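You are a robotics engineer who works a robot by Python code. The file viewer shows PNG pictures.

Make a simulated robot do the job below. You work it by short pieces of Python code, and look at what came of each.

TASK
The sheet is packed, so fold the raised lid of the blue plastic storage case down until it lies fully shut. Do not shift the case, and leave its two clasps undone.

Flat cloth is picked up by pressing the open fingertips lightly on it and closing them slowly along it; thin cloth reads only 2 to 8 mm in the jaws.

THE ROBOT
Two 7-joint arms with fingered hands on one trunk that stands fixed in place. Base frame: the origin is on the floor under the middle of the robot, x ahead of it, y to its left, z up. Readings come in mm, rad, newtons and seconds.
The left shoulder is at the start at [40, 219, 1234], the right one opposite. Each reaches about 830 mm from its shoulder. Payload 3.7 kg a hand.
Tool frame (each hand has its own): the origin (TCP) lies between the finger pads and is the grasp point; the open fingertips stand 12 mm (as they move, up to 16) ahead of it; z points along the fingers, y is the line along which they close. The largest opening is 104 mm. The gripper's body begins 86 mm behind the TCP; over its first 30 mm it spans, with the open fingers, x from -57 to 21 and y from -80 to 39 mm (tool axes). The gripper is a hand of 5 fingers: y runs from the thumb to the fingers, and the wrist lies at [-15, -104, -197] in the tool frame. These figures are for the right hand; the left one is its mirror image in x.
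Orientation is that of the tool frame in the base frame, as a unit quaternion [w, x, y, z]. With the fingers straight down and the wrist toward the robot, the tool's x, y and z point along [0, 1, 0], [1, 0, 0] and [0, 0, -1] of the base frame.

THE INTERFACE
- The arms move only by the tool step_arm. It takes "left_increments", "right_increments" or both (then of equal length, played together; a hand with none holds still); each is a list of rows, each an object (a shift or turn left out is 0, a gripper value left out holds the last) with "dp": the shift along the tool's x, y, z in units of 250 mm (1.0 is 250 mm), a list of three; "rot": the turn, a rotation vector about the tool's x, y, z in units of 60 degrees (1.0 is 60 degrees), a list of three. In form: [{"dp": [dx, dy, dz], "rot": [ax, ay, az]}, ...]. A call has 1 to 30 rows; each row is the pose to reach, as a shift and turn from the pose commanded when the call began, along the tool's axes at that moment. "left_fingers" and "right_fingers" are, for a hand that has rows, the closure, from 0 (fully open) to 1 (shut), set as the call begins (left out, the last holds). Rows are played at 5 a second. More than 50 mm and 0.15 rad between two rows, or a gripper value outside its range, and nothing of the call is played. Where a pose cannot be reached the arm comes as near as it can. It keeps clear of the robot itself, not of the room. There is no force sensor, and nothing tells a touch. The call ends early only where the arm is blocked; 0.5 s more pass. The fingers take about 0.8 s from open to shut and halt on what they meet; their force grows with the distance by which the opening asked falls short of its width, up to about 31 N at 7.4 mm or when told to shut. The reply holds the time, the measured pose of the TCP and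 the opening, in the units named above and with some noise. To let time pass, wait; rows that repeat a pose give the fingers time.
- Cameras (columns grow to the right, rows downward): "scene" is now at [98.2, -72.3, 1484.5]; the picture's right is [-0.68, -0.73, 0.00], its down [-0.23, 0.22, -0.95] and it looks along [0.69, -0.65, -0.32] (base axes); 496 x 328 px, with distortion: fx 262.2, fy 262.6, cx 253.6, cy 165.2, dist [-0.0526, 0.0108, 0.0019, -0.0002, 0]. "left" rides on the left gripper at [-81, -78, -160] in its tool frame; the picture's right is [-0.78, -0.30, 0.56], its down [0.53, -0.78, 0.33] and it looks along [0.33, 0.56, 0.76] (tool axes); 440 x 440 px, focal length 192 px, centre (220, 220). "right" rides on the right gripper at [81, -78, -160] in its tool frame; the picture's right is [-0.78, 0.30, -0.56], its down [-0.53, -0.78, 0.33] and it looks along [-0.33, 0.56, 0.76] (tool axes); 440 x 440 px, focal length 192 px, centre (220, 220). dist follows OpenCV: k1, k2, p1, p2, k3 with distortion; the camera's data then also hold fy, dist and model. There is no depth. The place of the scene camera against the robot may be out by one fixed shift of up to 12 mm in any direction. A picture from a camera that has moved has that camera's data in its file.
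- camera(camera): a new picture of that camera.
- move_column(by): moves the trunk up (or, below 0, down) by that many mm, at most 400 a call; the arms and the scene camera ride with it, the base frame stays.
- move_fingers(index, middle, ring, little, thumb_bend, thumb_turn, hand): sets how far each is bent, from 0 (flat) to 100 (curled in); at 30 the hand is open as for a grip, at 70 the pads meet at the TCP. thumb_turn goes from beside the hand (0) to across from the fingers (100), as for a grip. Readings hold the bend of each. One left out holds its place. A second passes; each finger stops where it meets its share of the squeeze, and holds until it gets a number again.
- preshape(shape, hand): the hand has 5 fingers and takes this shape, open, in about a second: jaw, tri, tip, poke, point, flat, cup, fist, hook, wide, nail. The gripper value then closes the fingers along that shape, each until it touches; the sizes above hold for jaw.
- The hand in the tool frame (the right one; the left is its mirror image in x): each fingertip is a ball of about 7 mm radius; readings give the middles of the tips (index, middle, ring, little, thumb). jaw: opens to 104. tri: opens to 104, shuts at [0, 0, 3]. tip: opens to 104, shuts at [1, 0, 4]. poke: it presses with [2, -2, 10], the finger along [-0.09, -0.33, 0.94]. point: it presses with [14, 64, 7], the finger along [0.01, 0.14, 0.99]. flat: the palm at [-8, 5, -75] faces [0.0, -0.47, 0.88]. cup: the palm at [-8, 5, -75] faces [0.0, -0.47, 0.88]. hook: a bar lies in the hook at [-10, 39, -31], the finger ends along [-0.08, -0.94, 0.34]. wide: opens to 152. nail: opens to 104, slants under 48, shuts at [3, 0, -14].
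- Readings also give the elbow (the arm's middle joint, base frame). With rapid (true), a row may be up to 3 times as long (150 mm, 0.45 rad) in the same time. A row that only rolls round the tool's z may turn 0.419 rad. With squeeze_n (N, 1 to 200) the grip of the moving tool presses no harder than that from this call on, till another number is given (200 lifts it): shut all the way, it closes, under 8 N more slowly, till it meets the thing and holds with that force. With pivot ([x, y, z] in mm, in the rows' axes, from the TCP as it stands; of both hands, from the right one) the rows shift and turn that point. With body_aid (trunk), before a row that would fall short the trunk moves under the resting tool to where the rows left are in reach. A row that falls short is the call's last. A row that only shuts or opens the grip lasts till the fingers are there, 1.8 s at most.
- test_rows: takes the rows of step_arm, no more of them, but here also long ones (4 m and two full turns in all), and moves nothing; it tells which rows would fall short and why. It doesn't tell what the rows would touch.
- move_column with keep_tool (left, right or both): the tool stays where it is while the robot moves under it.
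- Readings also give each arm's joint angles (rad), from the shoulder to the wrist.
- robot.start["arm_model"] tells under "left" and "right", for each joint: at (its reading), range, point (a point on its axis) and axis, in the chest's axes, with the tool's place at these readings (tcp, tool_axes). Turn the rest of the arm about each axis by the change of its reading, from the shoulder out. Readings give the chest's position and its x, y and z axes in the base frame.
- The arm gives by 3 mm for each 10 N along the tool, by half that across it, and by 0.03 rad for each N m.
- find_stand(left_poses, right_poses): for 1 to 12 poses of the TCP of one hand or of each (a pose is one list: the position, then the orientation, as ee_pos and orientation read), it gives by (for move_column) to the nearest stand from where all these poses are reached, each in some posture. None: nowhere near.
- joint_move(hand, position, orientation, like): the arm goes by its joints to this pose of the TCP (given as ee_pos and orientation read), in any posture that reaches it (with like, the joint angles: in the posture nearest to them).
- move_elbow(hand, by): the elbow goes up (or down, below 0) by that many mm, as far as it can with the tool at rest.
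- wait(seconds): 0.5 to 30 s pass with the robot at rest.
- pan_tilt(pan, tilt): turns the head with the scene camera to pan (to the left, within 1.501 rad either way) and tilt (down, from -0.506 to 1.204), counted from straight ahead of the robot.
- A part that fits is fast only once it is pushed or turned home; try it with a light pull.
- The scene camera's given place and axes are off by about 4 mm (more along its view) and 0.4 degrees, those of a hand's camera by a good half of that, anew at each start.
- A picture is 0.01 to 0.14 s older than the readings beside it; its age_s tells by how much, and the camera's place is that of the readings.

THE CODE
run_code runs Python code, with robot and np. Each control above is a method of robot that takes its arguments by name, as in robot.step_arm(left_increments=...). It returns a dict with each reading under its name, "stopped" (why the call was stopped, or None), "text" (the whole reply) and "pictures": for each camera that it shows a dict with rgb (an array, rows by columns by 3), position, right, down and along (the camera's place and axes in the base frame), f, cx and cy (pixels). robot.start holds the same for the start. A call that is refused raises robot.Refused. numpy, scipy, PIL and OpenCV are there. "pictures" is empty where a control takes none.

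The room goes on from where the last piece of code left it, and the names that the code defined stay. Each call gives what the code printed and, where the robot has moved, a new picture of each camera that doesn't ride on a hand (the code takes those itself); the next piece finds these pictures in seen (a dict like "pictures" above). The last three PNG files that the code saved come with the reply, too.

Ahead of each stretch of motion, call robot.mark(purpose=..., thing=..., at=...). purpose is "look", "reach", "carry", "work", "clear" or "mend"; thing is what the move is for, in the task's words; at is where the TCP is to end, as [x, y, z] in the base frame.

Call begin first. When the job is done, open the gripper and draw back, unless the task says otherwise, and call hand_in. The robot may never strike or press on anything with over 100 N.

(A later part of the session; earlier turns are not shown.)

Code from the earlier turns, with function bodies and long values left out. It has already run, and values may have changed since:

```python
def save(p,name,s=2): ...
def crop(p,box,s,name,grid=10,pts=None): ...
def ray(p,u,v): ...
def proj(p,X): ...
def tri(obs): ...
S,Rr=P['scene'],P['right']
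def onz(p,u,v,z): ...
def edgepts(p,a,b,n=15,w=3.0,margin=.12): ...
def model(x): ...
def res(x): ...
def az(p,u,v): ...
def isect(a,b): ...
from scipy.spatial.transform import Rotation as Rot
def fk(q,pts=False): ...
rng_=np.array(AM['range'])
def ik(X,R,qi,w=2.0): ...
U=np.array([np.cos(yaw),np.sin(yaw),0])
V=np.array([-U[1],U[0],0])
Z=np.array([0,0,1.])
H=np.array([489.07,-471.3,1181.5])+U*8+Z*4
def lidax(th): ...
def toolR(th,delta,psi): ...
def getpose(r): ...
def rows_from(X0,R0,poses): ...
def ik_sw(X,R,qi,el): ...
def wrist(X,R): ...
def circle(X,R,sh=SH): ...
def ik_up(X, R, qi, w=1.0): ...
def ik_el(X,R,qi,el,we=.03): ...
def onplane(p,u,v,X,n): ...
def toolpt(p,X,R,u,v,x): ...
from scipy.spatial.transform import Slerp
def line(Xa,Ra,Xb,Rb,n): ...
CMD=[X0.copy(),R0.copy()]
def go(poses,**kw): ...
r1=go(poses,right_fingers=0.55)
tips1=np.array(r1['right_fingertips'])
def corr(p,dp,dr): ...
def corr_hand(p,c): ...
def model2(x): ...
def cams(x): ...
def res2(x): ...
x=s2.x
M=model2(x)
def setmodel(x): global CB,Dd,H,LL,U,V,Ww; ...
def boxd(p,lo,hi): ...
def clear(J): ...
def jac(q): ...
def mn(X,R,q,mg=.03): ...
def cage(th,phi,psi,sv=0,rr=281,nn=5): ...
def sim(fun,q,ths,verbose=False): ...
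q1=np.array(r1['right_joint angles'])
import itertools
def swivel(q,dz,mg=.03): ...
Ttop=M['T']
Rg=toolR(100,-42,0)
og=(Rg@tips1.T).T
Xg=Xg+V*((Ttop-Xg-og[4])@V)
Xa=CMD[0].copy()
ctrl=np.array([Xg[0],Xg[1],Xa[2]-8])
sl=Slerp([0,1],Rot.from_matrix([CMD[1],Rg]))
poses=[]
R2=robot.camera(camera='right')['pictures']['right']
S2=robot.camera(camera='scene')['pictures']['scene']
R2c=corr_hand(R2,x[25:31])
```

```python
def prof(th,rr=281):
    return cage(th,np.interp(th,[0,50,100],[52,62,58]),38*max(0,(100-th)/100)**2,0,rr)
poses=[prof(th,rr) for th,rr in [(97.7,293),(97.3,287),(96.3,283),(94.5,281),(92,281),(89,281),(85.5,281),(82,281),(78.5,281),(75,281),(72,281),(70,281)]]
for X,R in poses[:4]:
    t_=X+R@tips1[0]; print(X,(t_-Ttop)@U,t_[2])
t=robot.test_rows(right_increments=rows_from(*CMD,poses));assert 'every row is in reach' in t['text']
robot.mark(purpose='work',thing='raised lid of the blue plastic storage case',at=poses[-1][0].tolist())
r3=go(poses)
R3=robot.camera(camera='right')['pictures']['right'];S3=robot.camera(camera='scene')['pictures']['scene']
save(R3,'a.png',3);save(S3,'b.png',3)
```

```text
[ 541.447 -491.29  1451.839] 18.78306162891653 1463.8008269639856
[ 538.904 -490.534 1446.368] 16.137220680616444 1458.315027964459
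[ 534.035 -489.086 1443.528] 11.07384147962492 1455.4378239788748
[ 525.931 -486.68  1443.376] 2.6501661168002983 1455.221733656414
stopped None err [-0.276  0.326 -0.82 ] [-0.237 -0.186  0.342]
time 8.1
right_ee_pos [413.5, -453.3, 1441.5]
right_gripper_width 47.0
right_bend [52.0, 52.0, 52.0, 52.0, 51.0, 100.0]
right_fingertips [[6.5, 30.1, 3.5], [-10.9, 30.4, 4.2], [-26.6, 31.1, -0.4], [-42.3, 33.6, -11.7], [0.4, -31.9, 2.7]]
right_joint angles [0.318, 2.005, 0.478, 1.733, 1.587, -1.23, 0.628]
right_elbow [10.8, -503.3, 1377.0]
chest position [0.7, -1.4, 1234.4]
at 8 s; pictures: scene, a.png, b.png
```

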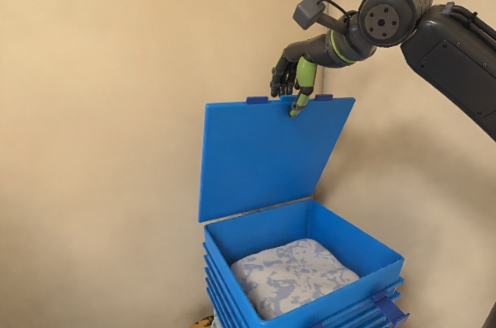

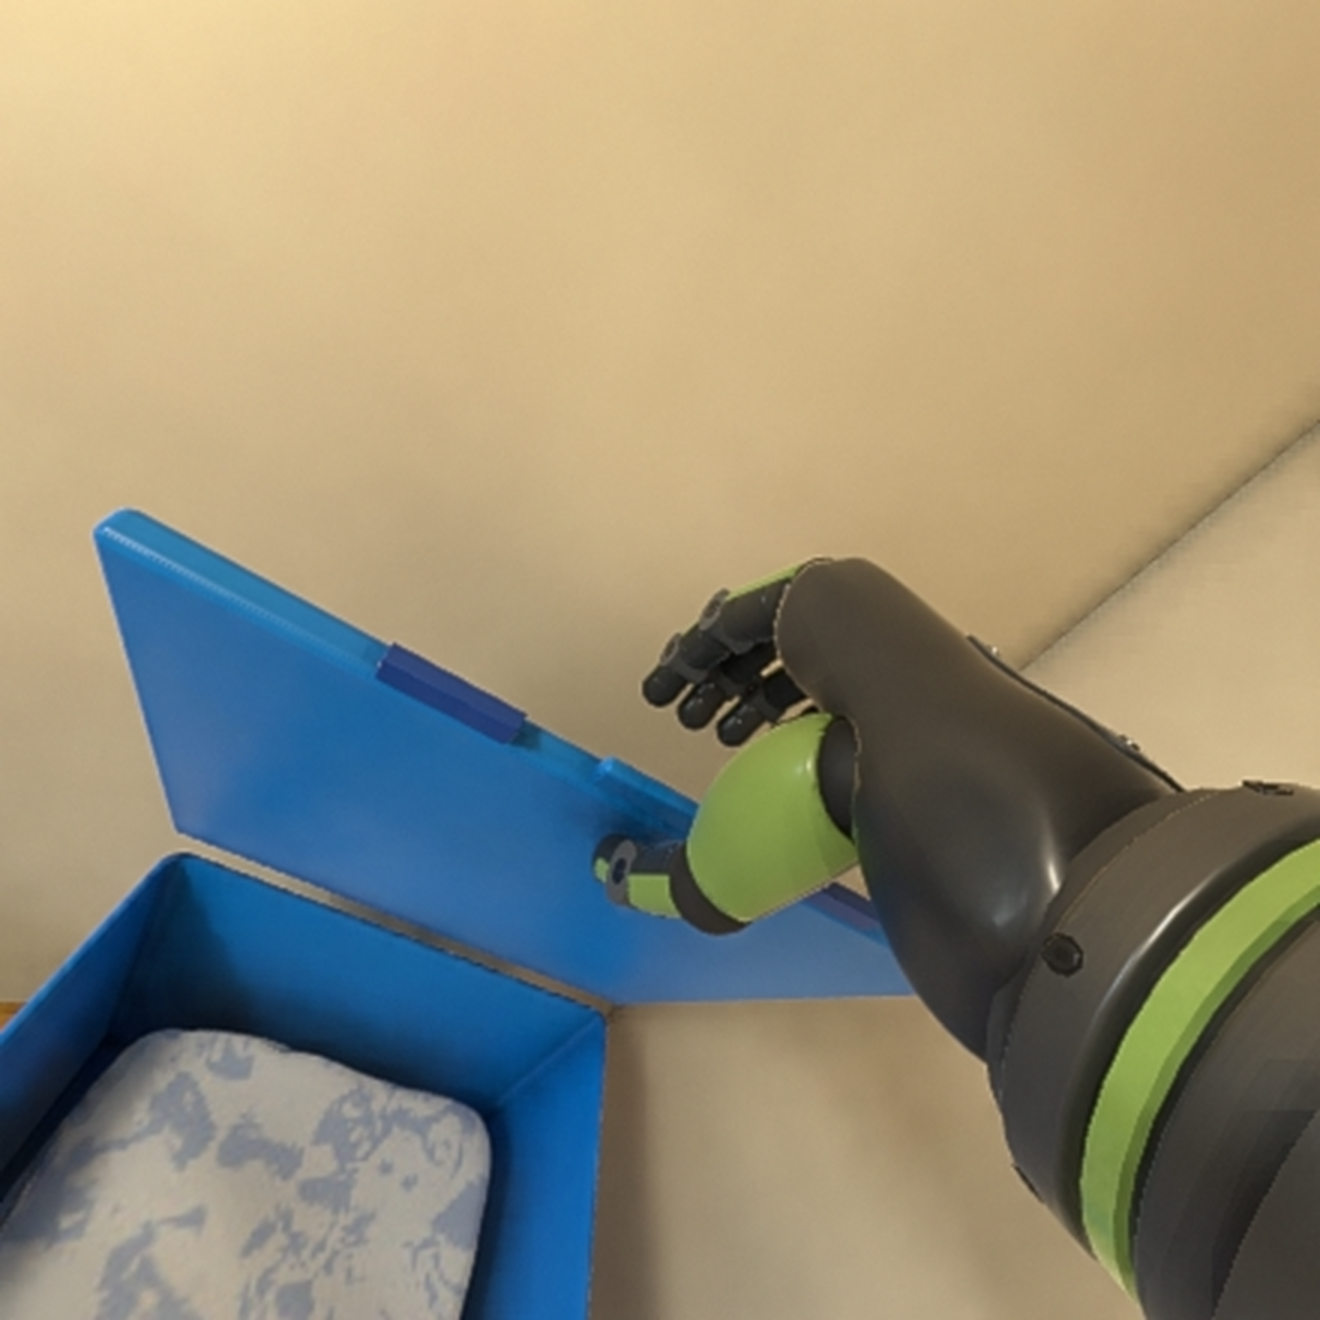

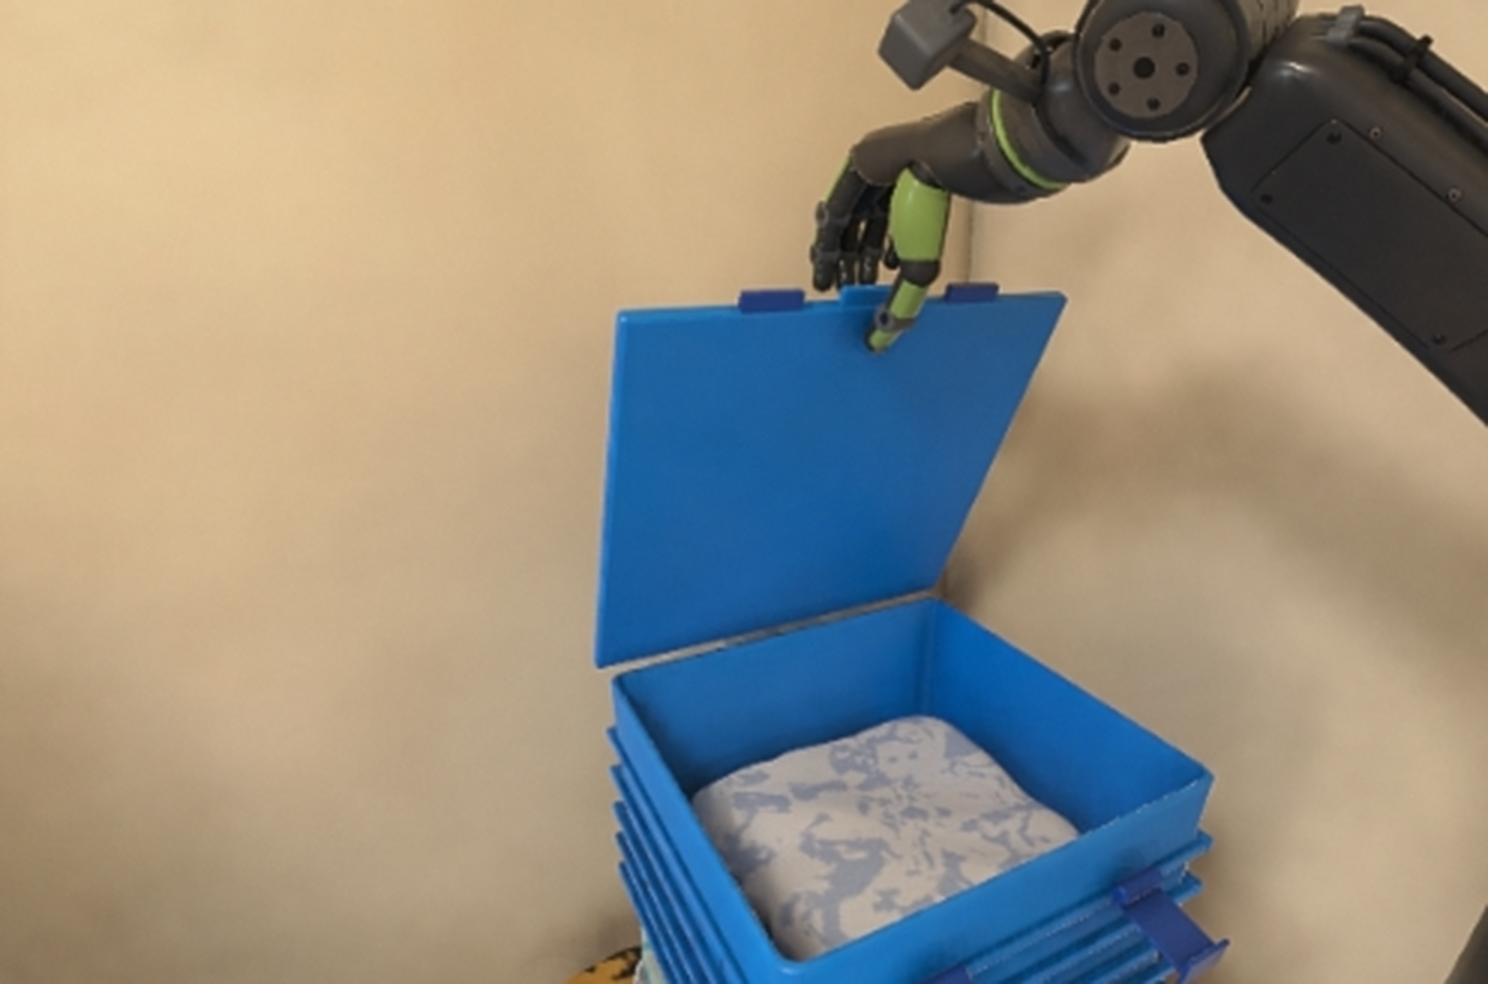

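```python
crop(R3,(20,160,240,350),6,'a.png',10)
crop(S3,(190,85,365,230),7,'b.png',10)
X3,RR3=getpose(r3);T3=(RR3@np.array(r3['right_fingertips']).T).T+X3;print(T3)
```

```text
[[ 441.881 -455.287 1453.791]
 [ 437.742 -472.143 1452.356]
 [ 431.788 -487.002 1455.805]
 [ 424.025 -501.741 1465.95 ]
 [ 388.558 -444.761 1423.333]]
at 8 s; pictures: a.png, b.png
```

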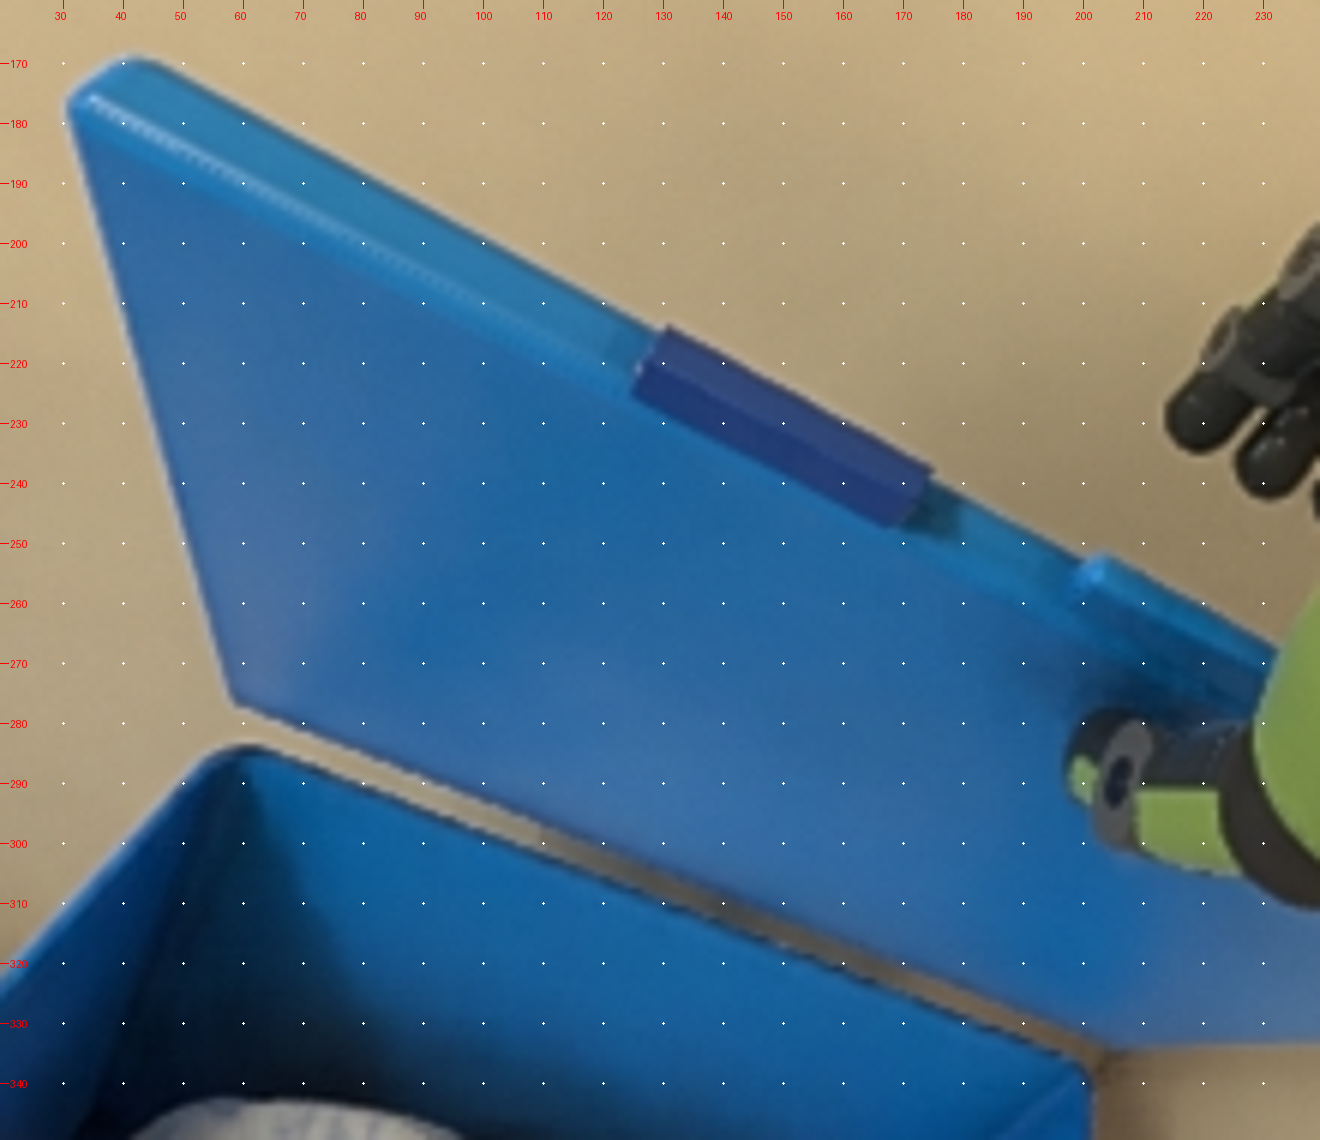

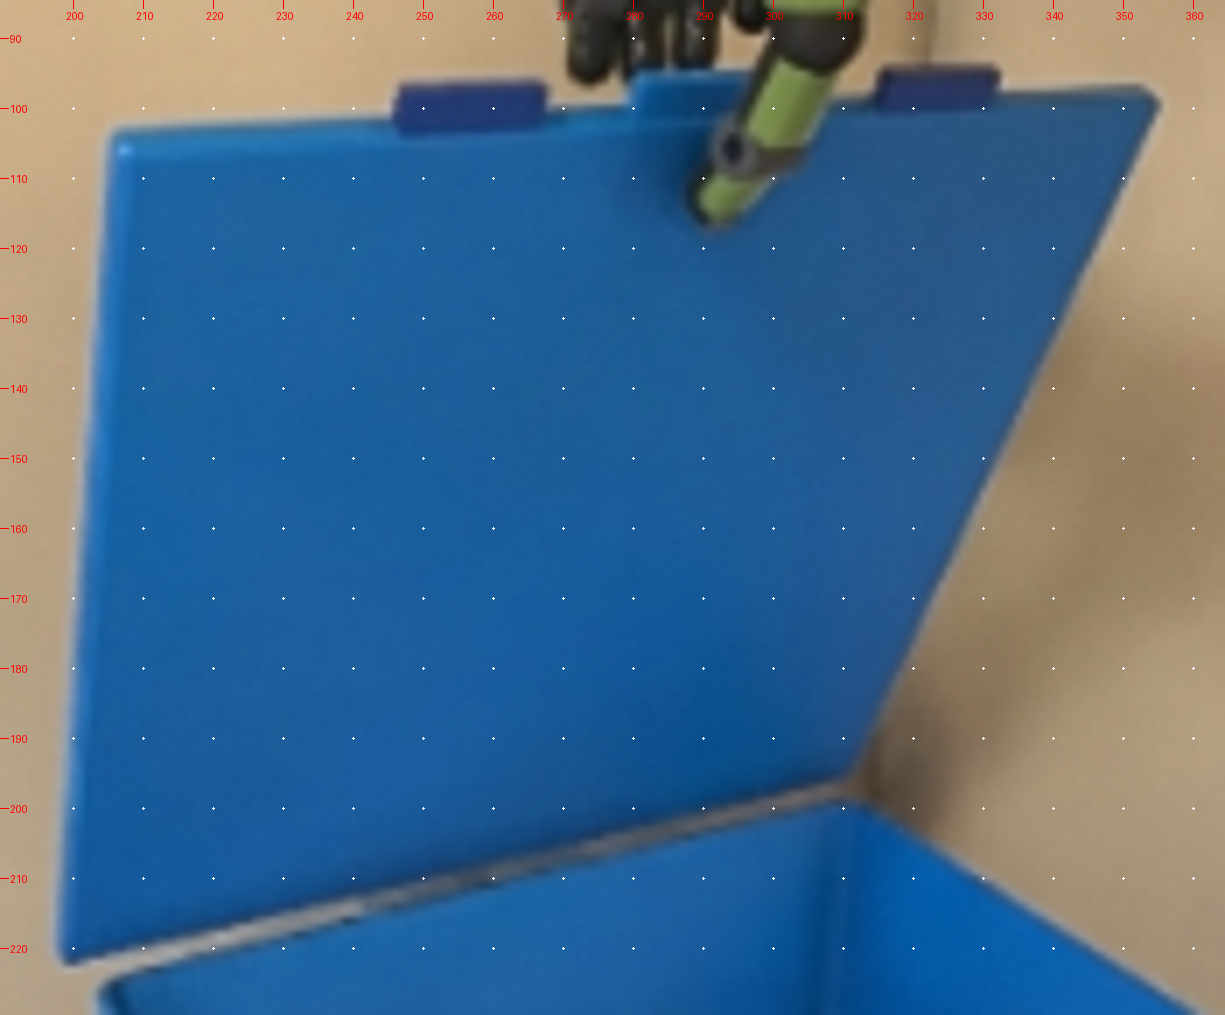

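```python
def Sc(p): return corr(p,x[19:22],x[22:25]/1000)
def Hc(p): return corr_hand(p,x[25:31])
def polar(X):
    d=X-H; return np.array([np.hypot(d@U,d@Z),np.degrees(np.arctan2(d@Z,-d@U)),d@V])
for n,a,b in [('cLL top back',(246.7,96.3),(130.5,213.5)),('cLR top back',(267.3,95.8),(175.2,237.5)),('cLL base front',(246.3,104),(124.6,225)),('cLR base front',(267.8,103),(168,247.5)),('tabL',(280.3,94.8),(203,251.3)),('lTLb',(205.3,103),(42,167.5)),('lBL',(198.7,222.5),(58.3,276.8)),('lBR',(310.5,195.3),(204,334.5)),('BL',(203.3,225),(58.5,281.8)),('thumb',(291.5,113),(205,285))]:
    X,e=tri([(Sc(S3),*a),(Hc(R3),*b)]);print(n,X,polar(X),np.round(e,1))
print('thumb',polar(T3[4]))
robot.mark(purpose='look',thing='blue plastic storage case',at=CMD[0].tolist())
rp=robot.pan_tilt(pan=-1.15,tilt=0.72)
S4=robot.camera(camera='scene')['pictures']['scene'];save(S4,'a.png',3)
print(proj(Sc(S4),np.array([[-170,-425,1110],[-170,-425,600],[-170,-425,0],[-100,-490,1300]])))
```

```text
cLL top back [ 416.03  -360.856 1453.451] [298.904  67.306  89.203] [0.5 0.5]
cLR top back [ 405.433 -397.071 1453.101] [298.512  67.313  51.47 ] [0.8 0.8]
cLL base front [ 417.03  -361.115 1440.937] [286.987  66.533  89.24 ] [0.1 0.1]
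cLR base front [ 404.38  -396.974 1441.45 ] [288.214  66.229  51.262] [1.2 1.2]
tabL [ 398.615 -422.198 1453.81 ] [298.921  67.478  25.442] [0.7 0.7]
lTLb [ 444.868 -300.942 1444.867] [286.991  68.586 154.856] [0.2 0.2]
lBL [ 548.419 -332.819 1175.432] [   4.214 -147.641  153.863] [0.3 0.3]
lBR [ 454.448 -620.416 1181.087] [   5.568   37.637 -148.592] [0.9 0.9]
BL [ 539.479 -337.04  1172.13 ] [  6.734 -55.609 147.266] [1.4 1.4]
thumb [ 391.049 -444.846 1421.409] [269.613  64.685   1.577] [0.9 0.9]
thumb [272.387  64.399   0.947]
[[478.25  233.938]
 [373.991 336.722]
 [330.867 377.255]
 [489.646  90.669]]
at 9 s; pictures: scene, a.png
```

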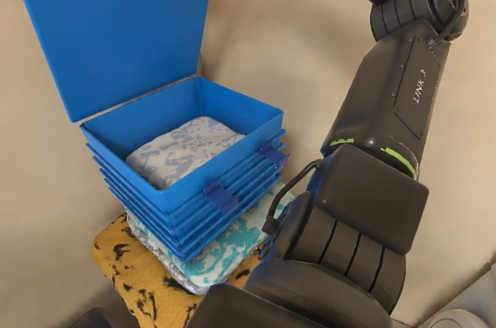

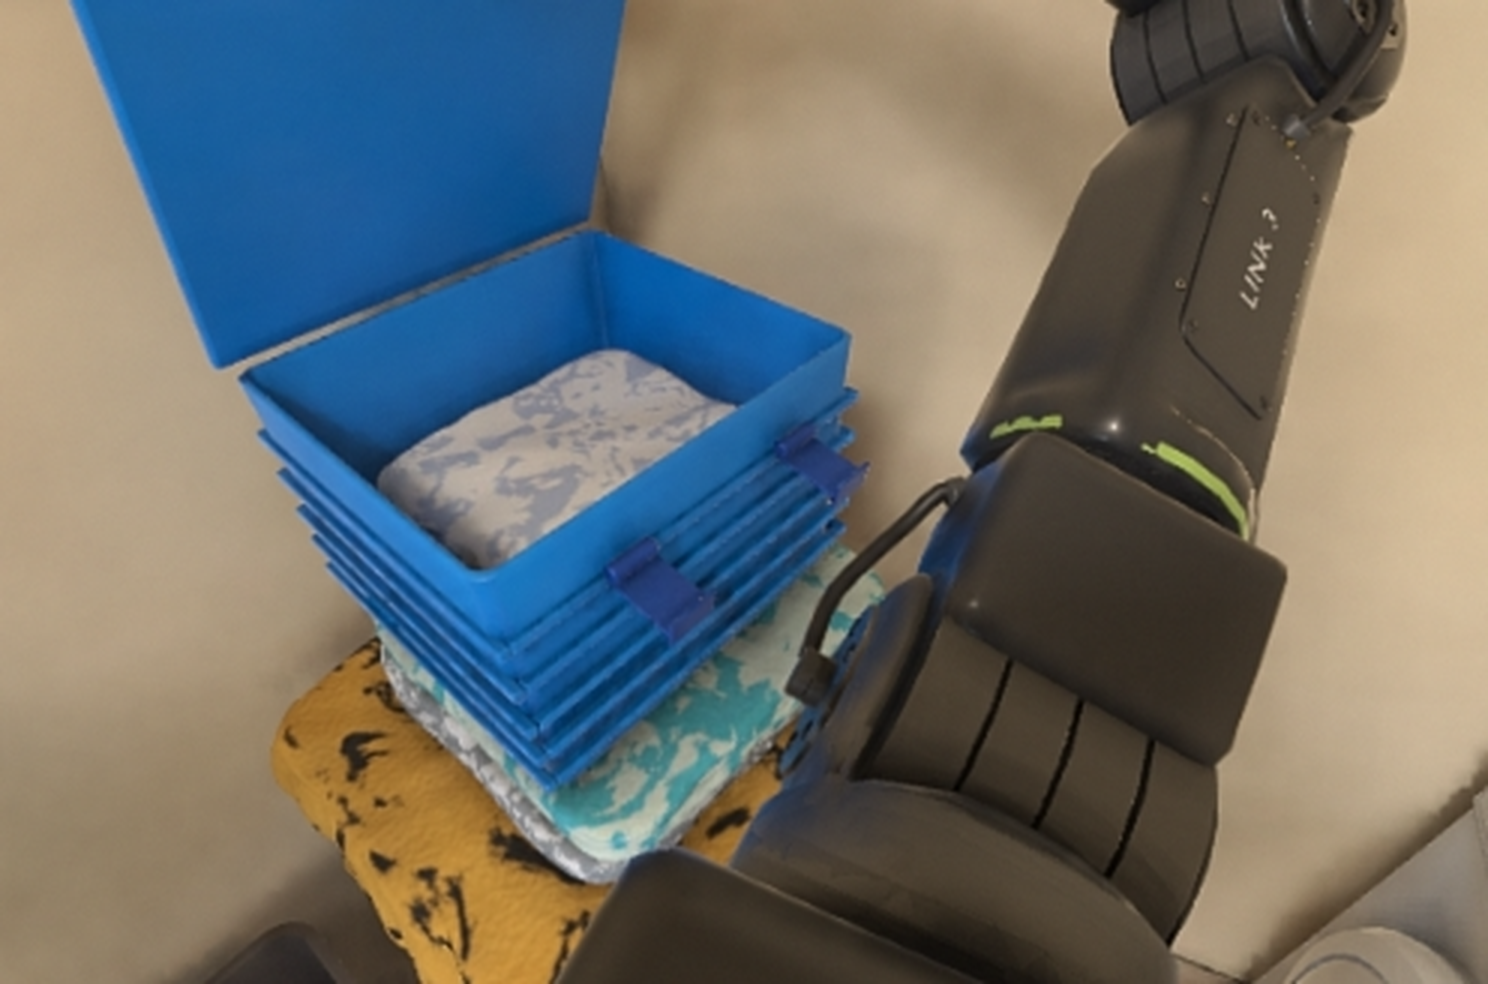

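```python
S4c=Sc(S4);print(S4c['position'])
for a in [(418,326),(450,298),(492,265),(495,300),(450,315)]:
    o,d=ray(S4c,*a); print(a,np.degrees(np.arctan2(d[1],d[0])),'on wall',o+d*(-795-o[1])/d[1],'y=-500',o+d*(-500-o[1])/d[1],'floor',onz(S4c,*a,0))
print(onz(S4c,395,319,70),onz(S4c,412,326,70))
crop(S4,(380,230,496,328),9,'a.png',10)
save({'rgb':Rr['rgb'][300:440,0:220]},'b.png',5)
```

```text
[  53.627  -86.297 1442.744]
(418, 326) -129.21884222035536 on wall [-524.766 -795.      13.677] y=-500 [-284.008 -500.     608.531] floor [-530.301 -801.783    0.   ]
(450, 298) -128.76179915529468 on wall [-515.408 -795.     346.619] y=-500 [-278.545 -500.     802.885] floor [ -695.349 -1019.108     0.   ]
(492, 265) -128.9314949570868 on wall [-518.868 -795.     623.839] y=-500 [-280.565 -500.     964.711] floor [ -954.992 -1334.887     0.   ]
(495, 300) -133.92679899927006 on wall [-629.012 -795.     438.029] y=-500 [-344.861 -500.     856.245] floor [ -926.624 -1103.975     0.   ]
(450, 315) -131.52584389031003 on wall [-573.951 -795.     220.43 ] y=-500 [-312.72  -500.     729.222] floor [-687.127 -922.806    0.   ]
[-397.393 -756.882   70.   ] [-475.035 -755.855   70.   ]
at 9 s; pictures: a.png, b.png
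```

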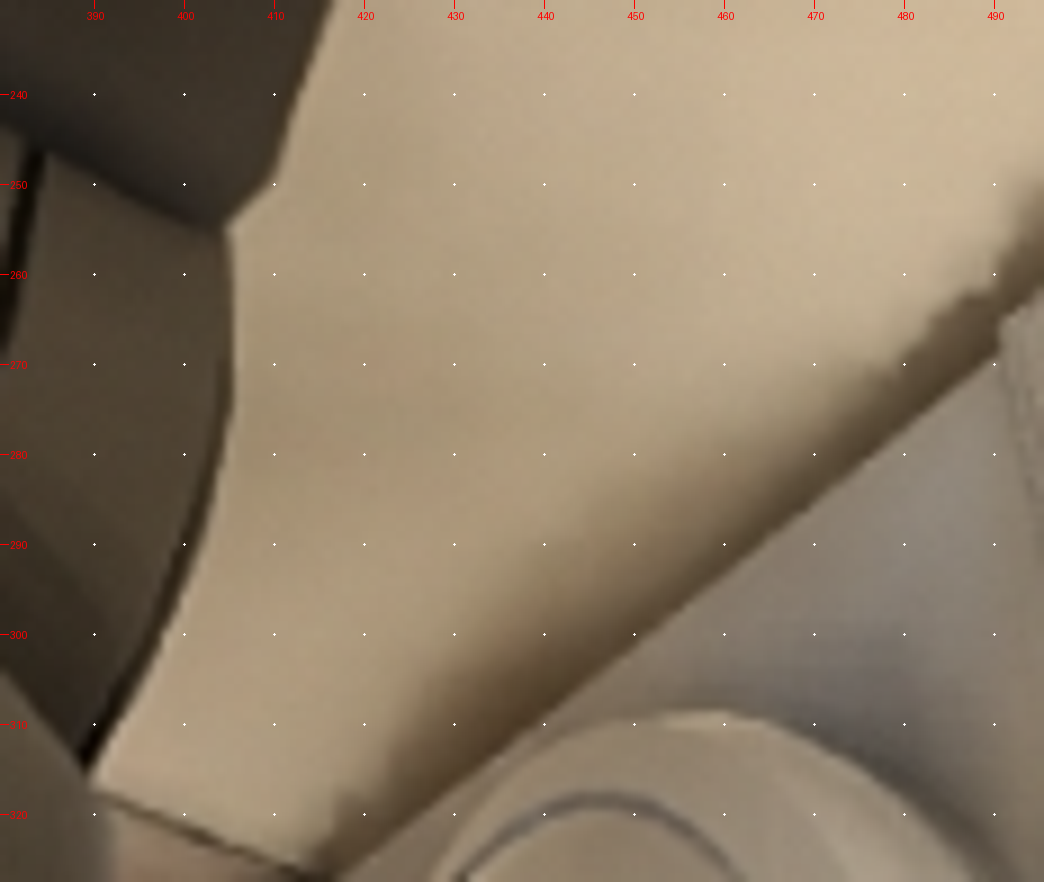

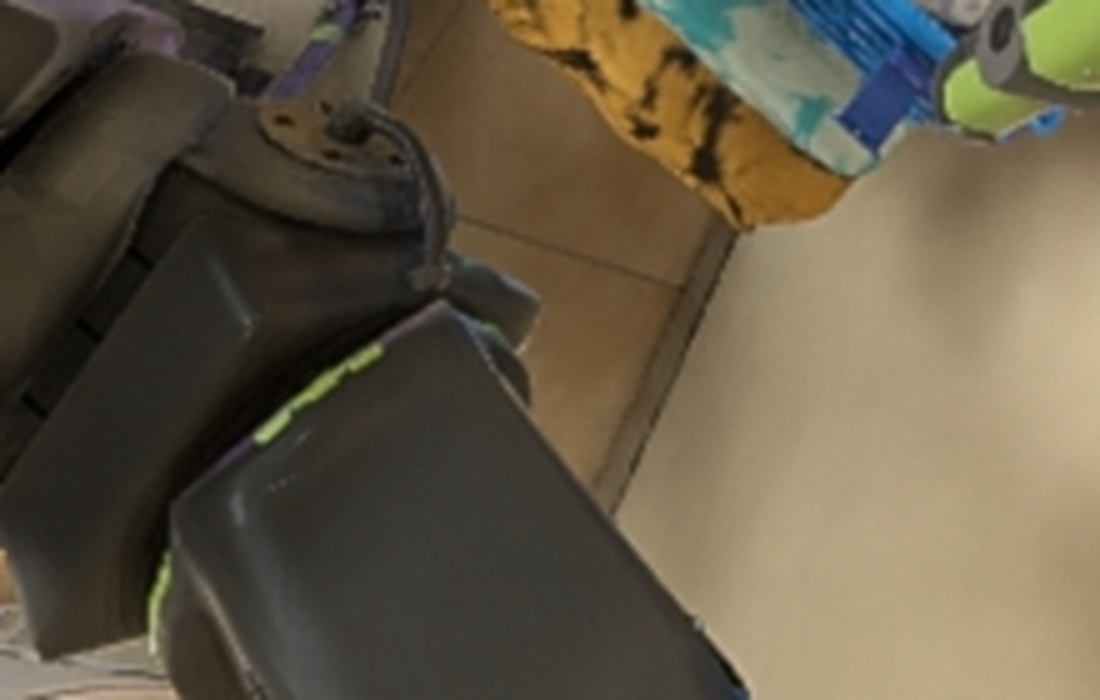

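```python
q3=np.array(r3['right_joint angles'])
for dz in [30,45,60]:
    q,dd=swivel(q3,dz);print(dz,dd,fk(q,1)[2][3]);print(sim(prof,q,np.arange(70,-3,-2.5),verbose=(dz==45)))
robot.mark(purpose='work',thing='raised lid of the blue plastic storage case',at=prof(7)[0].tolist())
re=robot.move_elbow(hand='right',by=45)
for k in ['stopped','right_ee_pos','right_orientation','right_fingertips','right_joint angles','right_elbow']: print(k,re[k])
print(sim(prof,np.array(re['right_joint angles']),np.arange(70,-3,-2.5),verbose=True))
ths=[68.5,66,62.5,58.5,54.5,50.5,46.5,42.5,38.5,35,32,30]
poses=[prof(t_) for t_ in ths]
t=robot.test_rows(right_increments=rows_from(*CMD,poses+[prof(t_) for t_ in [26,22,18,14,10,6,2,-1]]));print(t['text'])
```

```text
30 30.704817976405593 [ -16.734 -480.212 1406.282]
(array([ 2.173,  2.513, -1.543,  2.373,  2.142, -1.038, -0.566]), np.float64(132.58313905943922), np.float64(0.02111425280100645), np.float64(-164.61029886414877))
45 46.87630569934254 [ -29.376 -465.658 1422.453]
   70.0 [ 0.45  2.23  0.13  1.72  1.82 -0.97  0.57] [ -28. -467. 1421.] [ 226. -424. 1561.] 191 0.0
   60.0 [ 0.69  2.17  0.02  1.86  1.83 -1.05  0.59] [ -58. -480. 1387.] [ 182. -422. 1544.] 191 0.0
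   50.0 [ 0.98  2.11 -0.16  2.    1.84 -1.11  0.58] [ -81. -493. 1341.] [ 146. -425. 1514.] 191 0.0
   40.0 [ 1.34  2.13 -0.48  2.16  1.88 -1.06  0.51] [-113. -492. 1289.] [ 111. -431. 1469.] 191 0.0
   30.0 [ 1.61  2.24 -0.77  2.28  1.97 -0.97  0.34] [-146. -476. 1242.] [  85. -441. 1421.] 191 0.0
   20.0 [ 1.82  2.35 -1.03  2.35  2.07 -0.92  0.08] [-166. -456. 1194.] [  69. -453. 1370.] 191 0.0
   10.0 [ 1.98  2.44 -1.28  2.39  2.14 -0.93 -0.22] [-172. -438. 1148.] [  64. -467. 1320.] 182 0.0
   0.0 [ 2.11  2.51 -1.49  2.38  2.17 -0.99 -0.53] [-170. -422. 1112.] [  68. -479. 1274.] 142 0.0
(array([ 2.123,  2.515, -1.534,  2.373,  2.17 , -1.003, -0.594]), np.float64(132.5832876330978), np.float64(0.023818895367039253), np.float64(-172.49882877396075))
60 60.48200186479153 [ -38.299 -451.904 1436.059]
(array([ 2.084,  2.516, -1.527,  2.373,  2.193, -0.975, -0.617]), np.float64(132.58343001478968), np.float64(0.02667481015836045), np.float64(-178.67252106897368))
stopped None
right_ee_pos [412.0, -452.4, 1441.0]
right_orientation [0.187, 0.772, 0.581, 0.177]
right_fingertips [[6.5, 30.1, 3.5], [-10.9, 30.4, 4.2], [-26.6, 31.1, -0.4], [-42.3, 33.6, -11.7], [0.0, -31.8, 4.1]]
right_joint angles [0.457, 2.232, 0.134, 1.728, 1.815, -0.976, 0.578]
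right_elbow [-29.8, -466.7, 1420.9]
   70.0 [ 0.45  2.23  0.13  1.72  1.81 -0.97  0.58] [ -27. -468. 1420.] [ 226. -424. 1561.] 191 0.0
   60.0 [ 0.69  2.17  0.03  1.86  1.82 -1.05  0.59] [ -57. -481. 1386.] [ 182. -422. 1544.] 191 0.0
   50.0 [ 0.98  2.1  -0.16  2.    1.84 -1.11  0.58] [ -80. -494. 1340.] [ 146. -425. 1514.] 191 0.0
   40.0 [ 1.35  2.13 -0.48  2.16  1.88 -1.07  0.51] [-112. -492. 1288.] [ 111. -431. 1469.] 191 0.0
   30.0 [ 1.61  2.24 -0.77  2.28  1.97 -0.97  0.34] [-145. -476. 1242.] [  85. -441. 1421.] 191 0.0
   20.0 [ 1.82  2.35 -1.04  2.35  2.07 -0.92  0.08] [-165. -457. 1193.] [  69. -453. 1370.] 191 0.0
   10.0 [ 1.99  2.44 -1.28  2.39  2.14 -0.93 -0.22] [-172. -438. 1148.] [  64. -467. 1320.] 181 0.0
   0.0 [ 2.11  2.51 -1.49  2.38  2.17 -0.99 -0.53] [-170. -422. 1112.] [  68. -479. 1274.] 142 0.0
(array([ 2.126,  2.515, -1.535,  2.373,  2.168, -1.004, -0.593]), np.float64(132.5832801384905), np.float64(0.011948759727282095), np.float64(-172.14884923641156))
every row is in reach
right fingertips at the last pose, as now bent (base frame): [[274.0, -374.0, 1195.0], [281.0, -390.0, 1195.0], [284.0, -406.0, 1198.0], [285.0, -422.0, 1209.0], [230.0, -399.0, 1156.0]]
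at 10 s; pictures: scene
```

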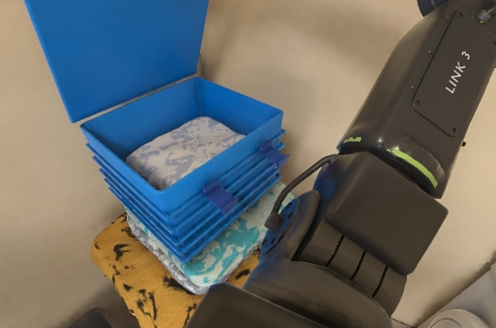

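```python
ths=[68.5,66,62.5,58.5,54.5,50.5,46.5,42.5,38.5,34.5,30.5,26.5,22.5,19,15.5,12.5,10.2,8.7,8]
poses=[prof(t_) for t_ in ths]
robot.mark(purpose='work',thing='raised lid of the blue plastic storage case',at=poses[-1][0].tolist())
r5=go(poses)
R5=robot.camera(camera='right')['pictures']['right'];S5=robot.camera(camera='scene')['pictures']['scene']
save(R5,'a.png',3);save(S5,'b.png',3)
X5,RR5=getpose(r5);T5=(RR5@np.array(r5['right_fingertips']).T).T+X5;print(T5,polar(T5[4]),(T5[4]-H)@U)
```

```text
stopped None err [-3.59   1.099 -1.003] [ 0.01  -0.145  0.185]
time 14.7
right_ee_pos [250.4, -393.8, 1218.4]
right_gripper_width 47.2
right_bend [52.0, 52.0, 52.0, 52.0, 52.0, 100.0]
right_fingertips [[6.5, 30.1, 3.5], [-10.9, 30.4, 4.2], [-26.6, 31.1, -0.4], [-42.3, 33.6, -11.7], [1.1, -32.3, 2.0]]
right_joint angles [2.012, 2.461, -1.311, 2.395, 2.15, -0.942, -0.269]
right_elbow [-173.6, -433.2, 1139.5]
chest position [0.1, -0.4, 1234.3]
[[ 274.104 -381.89  1234.425]
 [ 279.256 -398.445 1232.766]
 [ 281.237 -414.439 1235.664]
 [ 280.773 -431.584 1244.952]
 [ 226.169 -397.565 1197.253]] [287.468   3.903  -0.173] -286.8015648878157
at 15 s; pictures: scene, a.png, b.png
```

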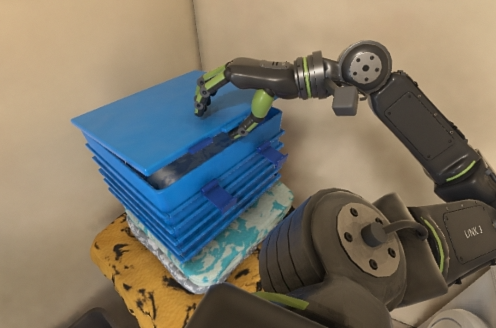

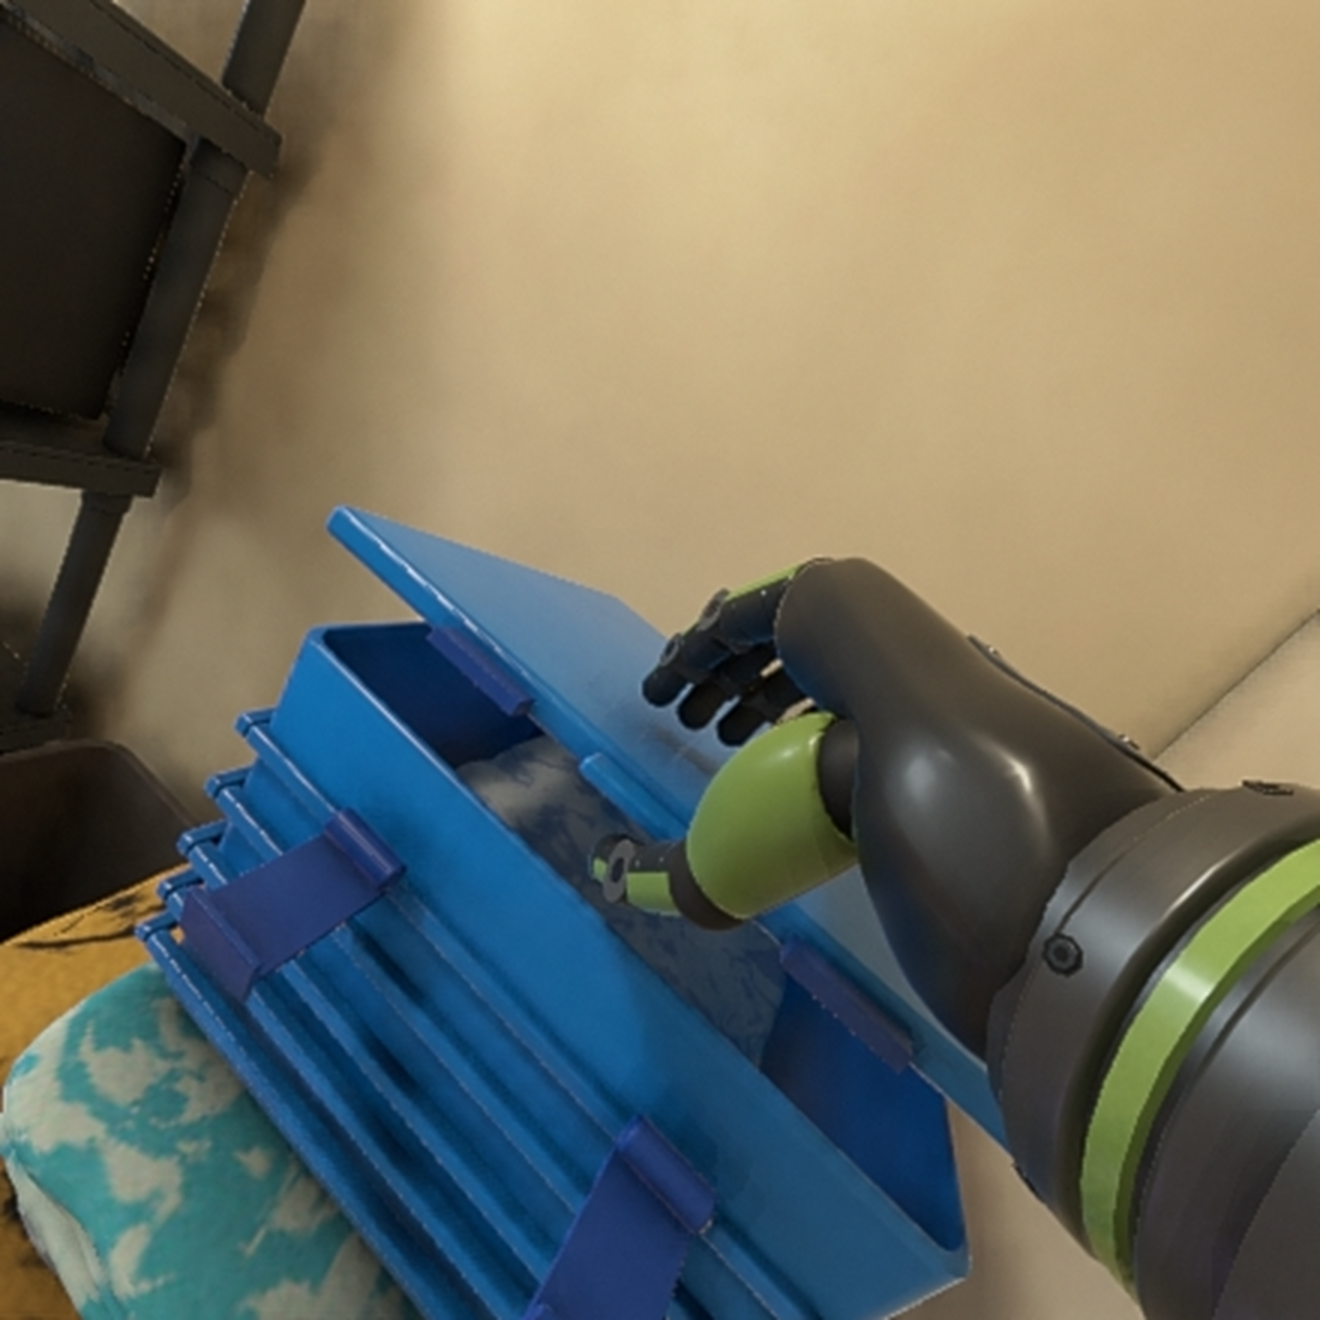

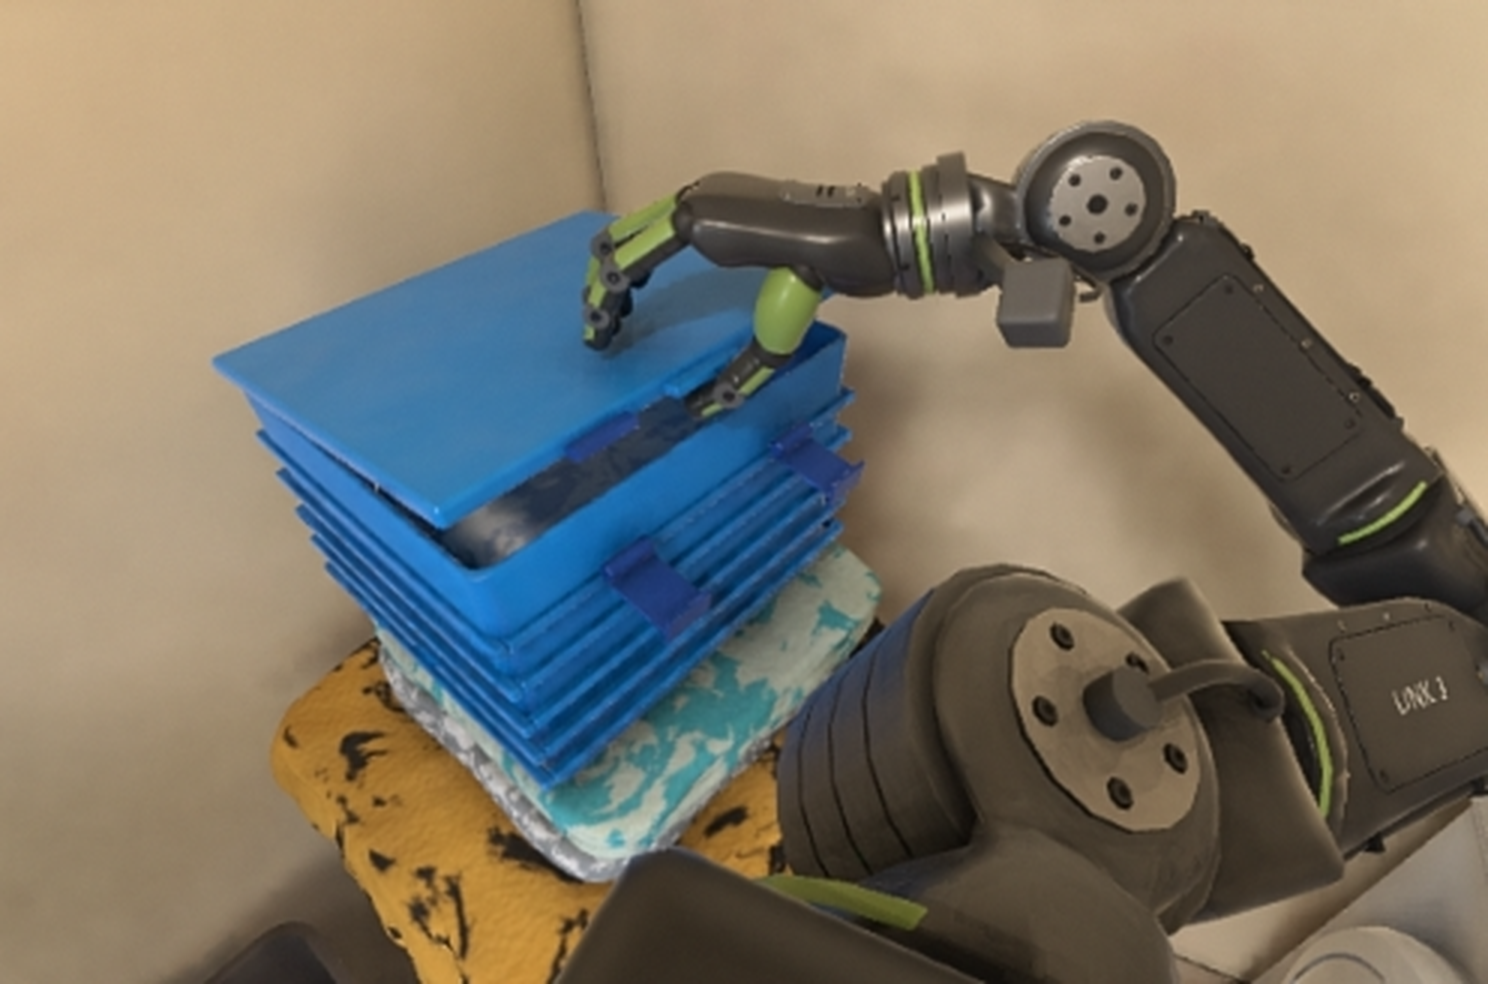

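```python
def loc(X): d=X-H; return np.array([-d@U,d@V,X[2]])
R5c,S5c=Hc(R5),Sc(S5)
crop(R5,(90,160,335,440),5,'a.png',10,proj(R5c,np.r_[T5,[M['FL'],M['FR']]]))
crop(S5,(135,90,295,220),8,'b.png',10,proj(S5c,np.r_[T5,[M['FL'],M['FR']]]))
print(loc(M['FL']),loc(M['FR']),loc(T5[4]))
```

```text
[ 283.109  147.994 1172.965] [ 283.109 -147.994 1172.965] [ 286.802   -0.173 1197.253]
at 15 s; pictures: a.png, b.png
```

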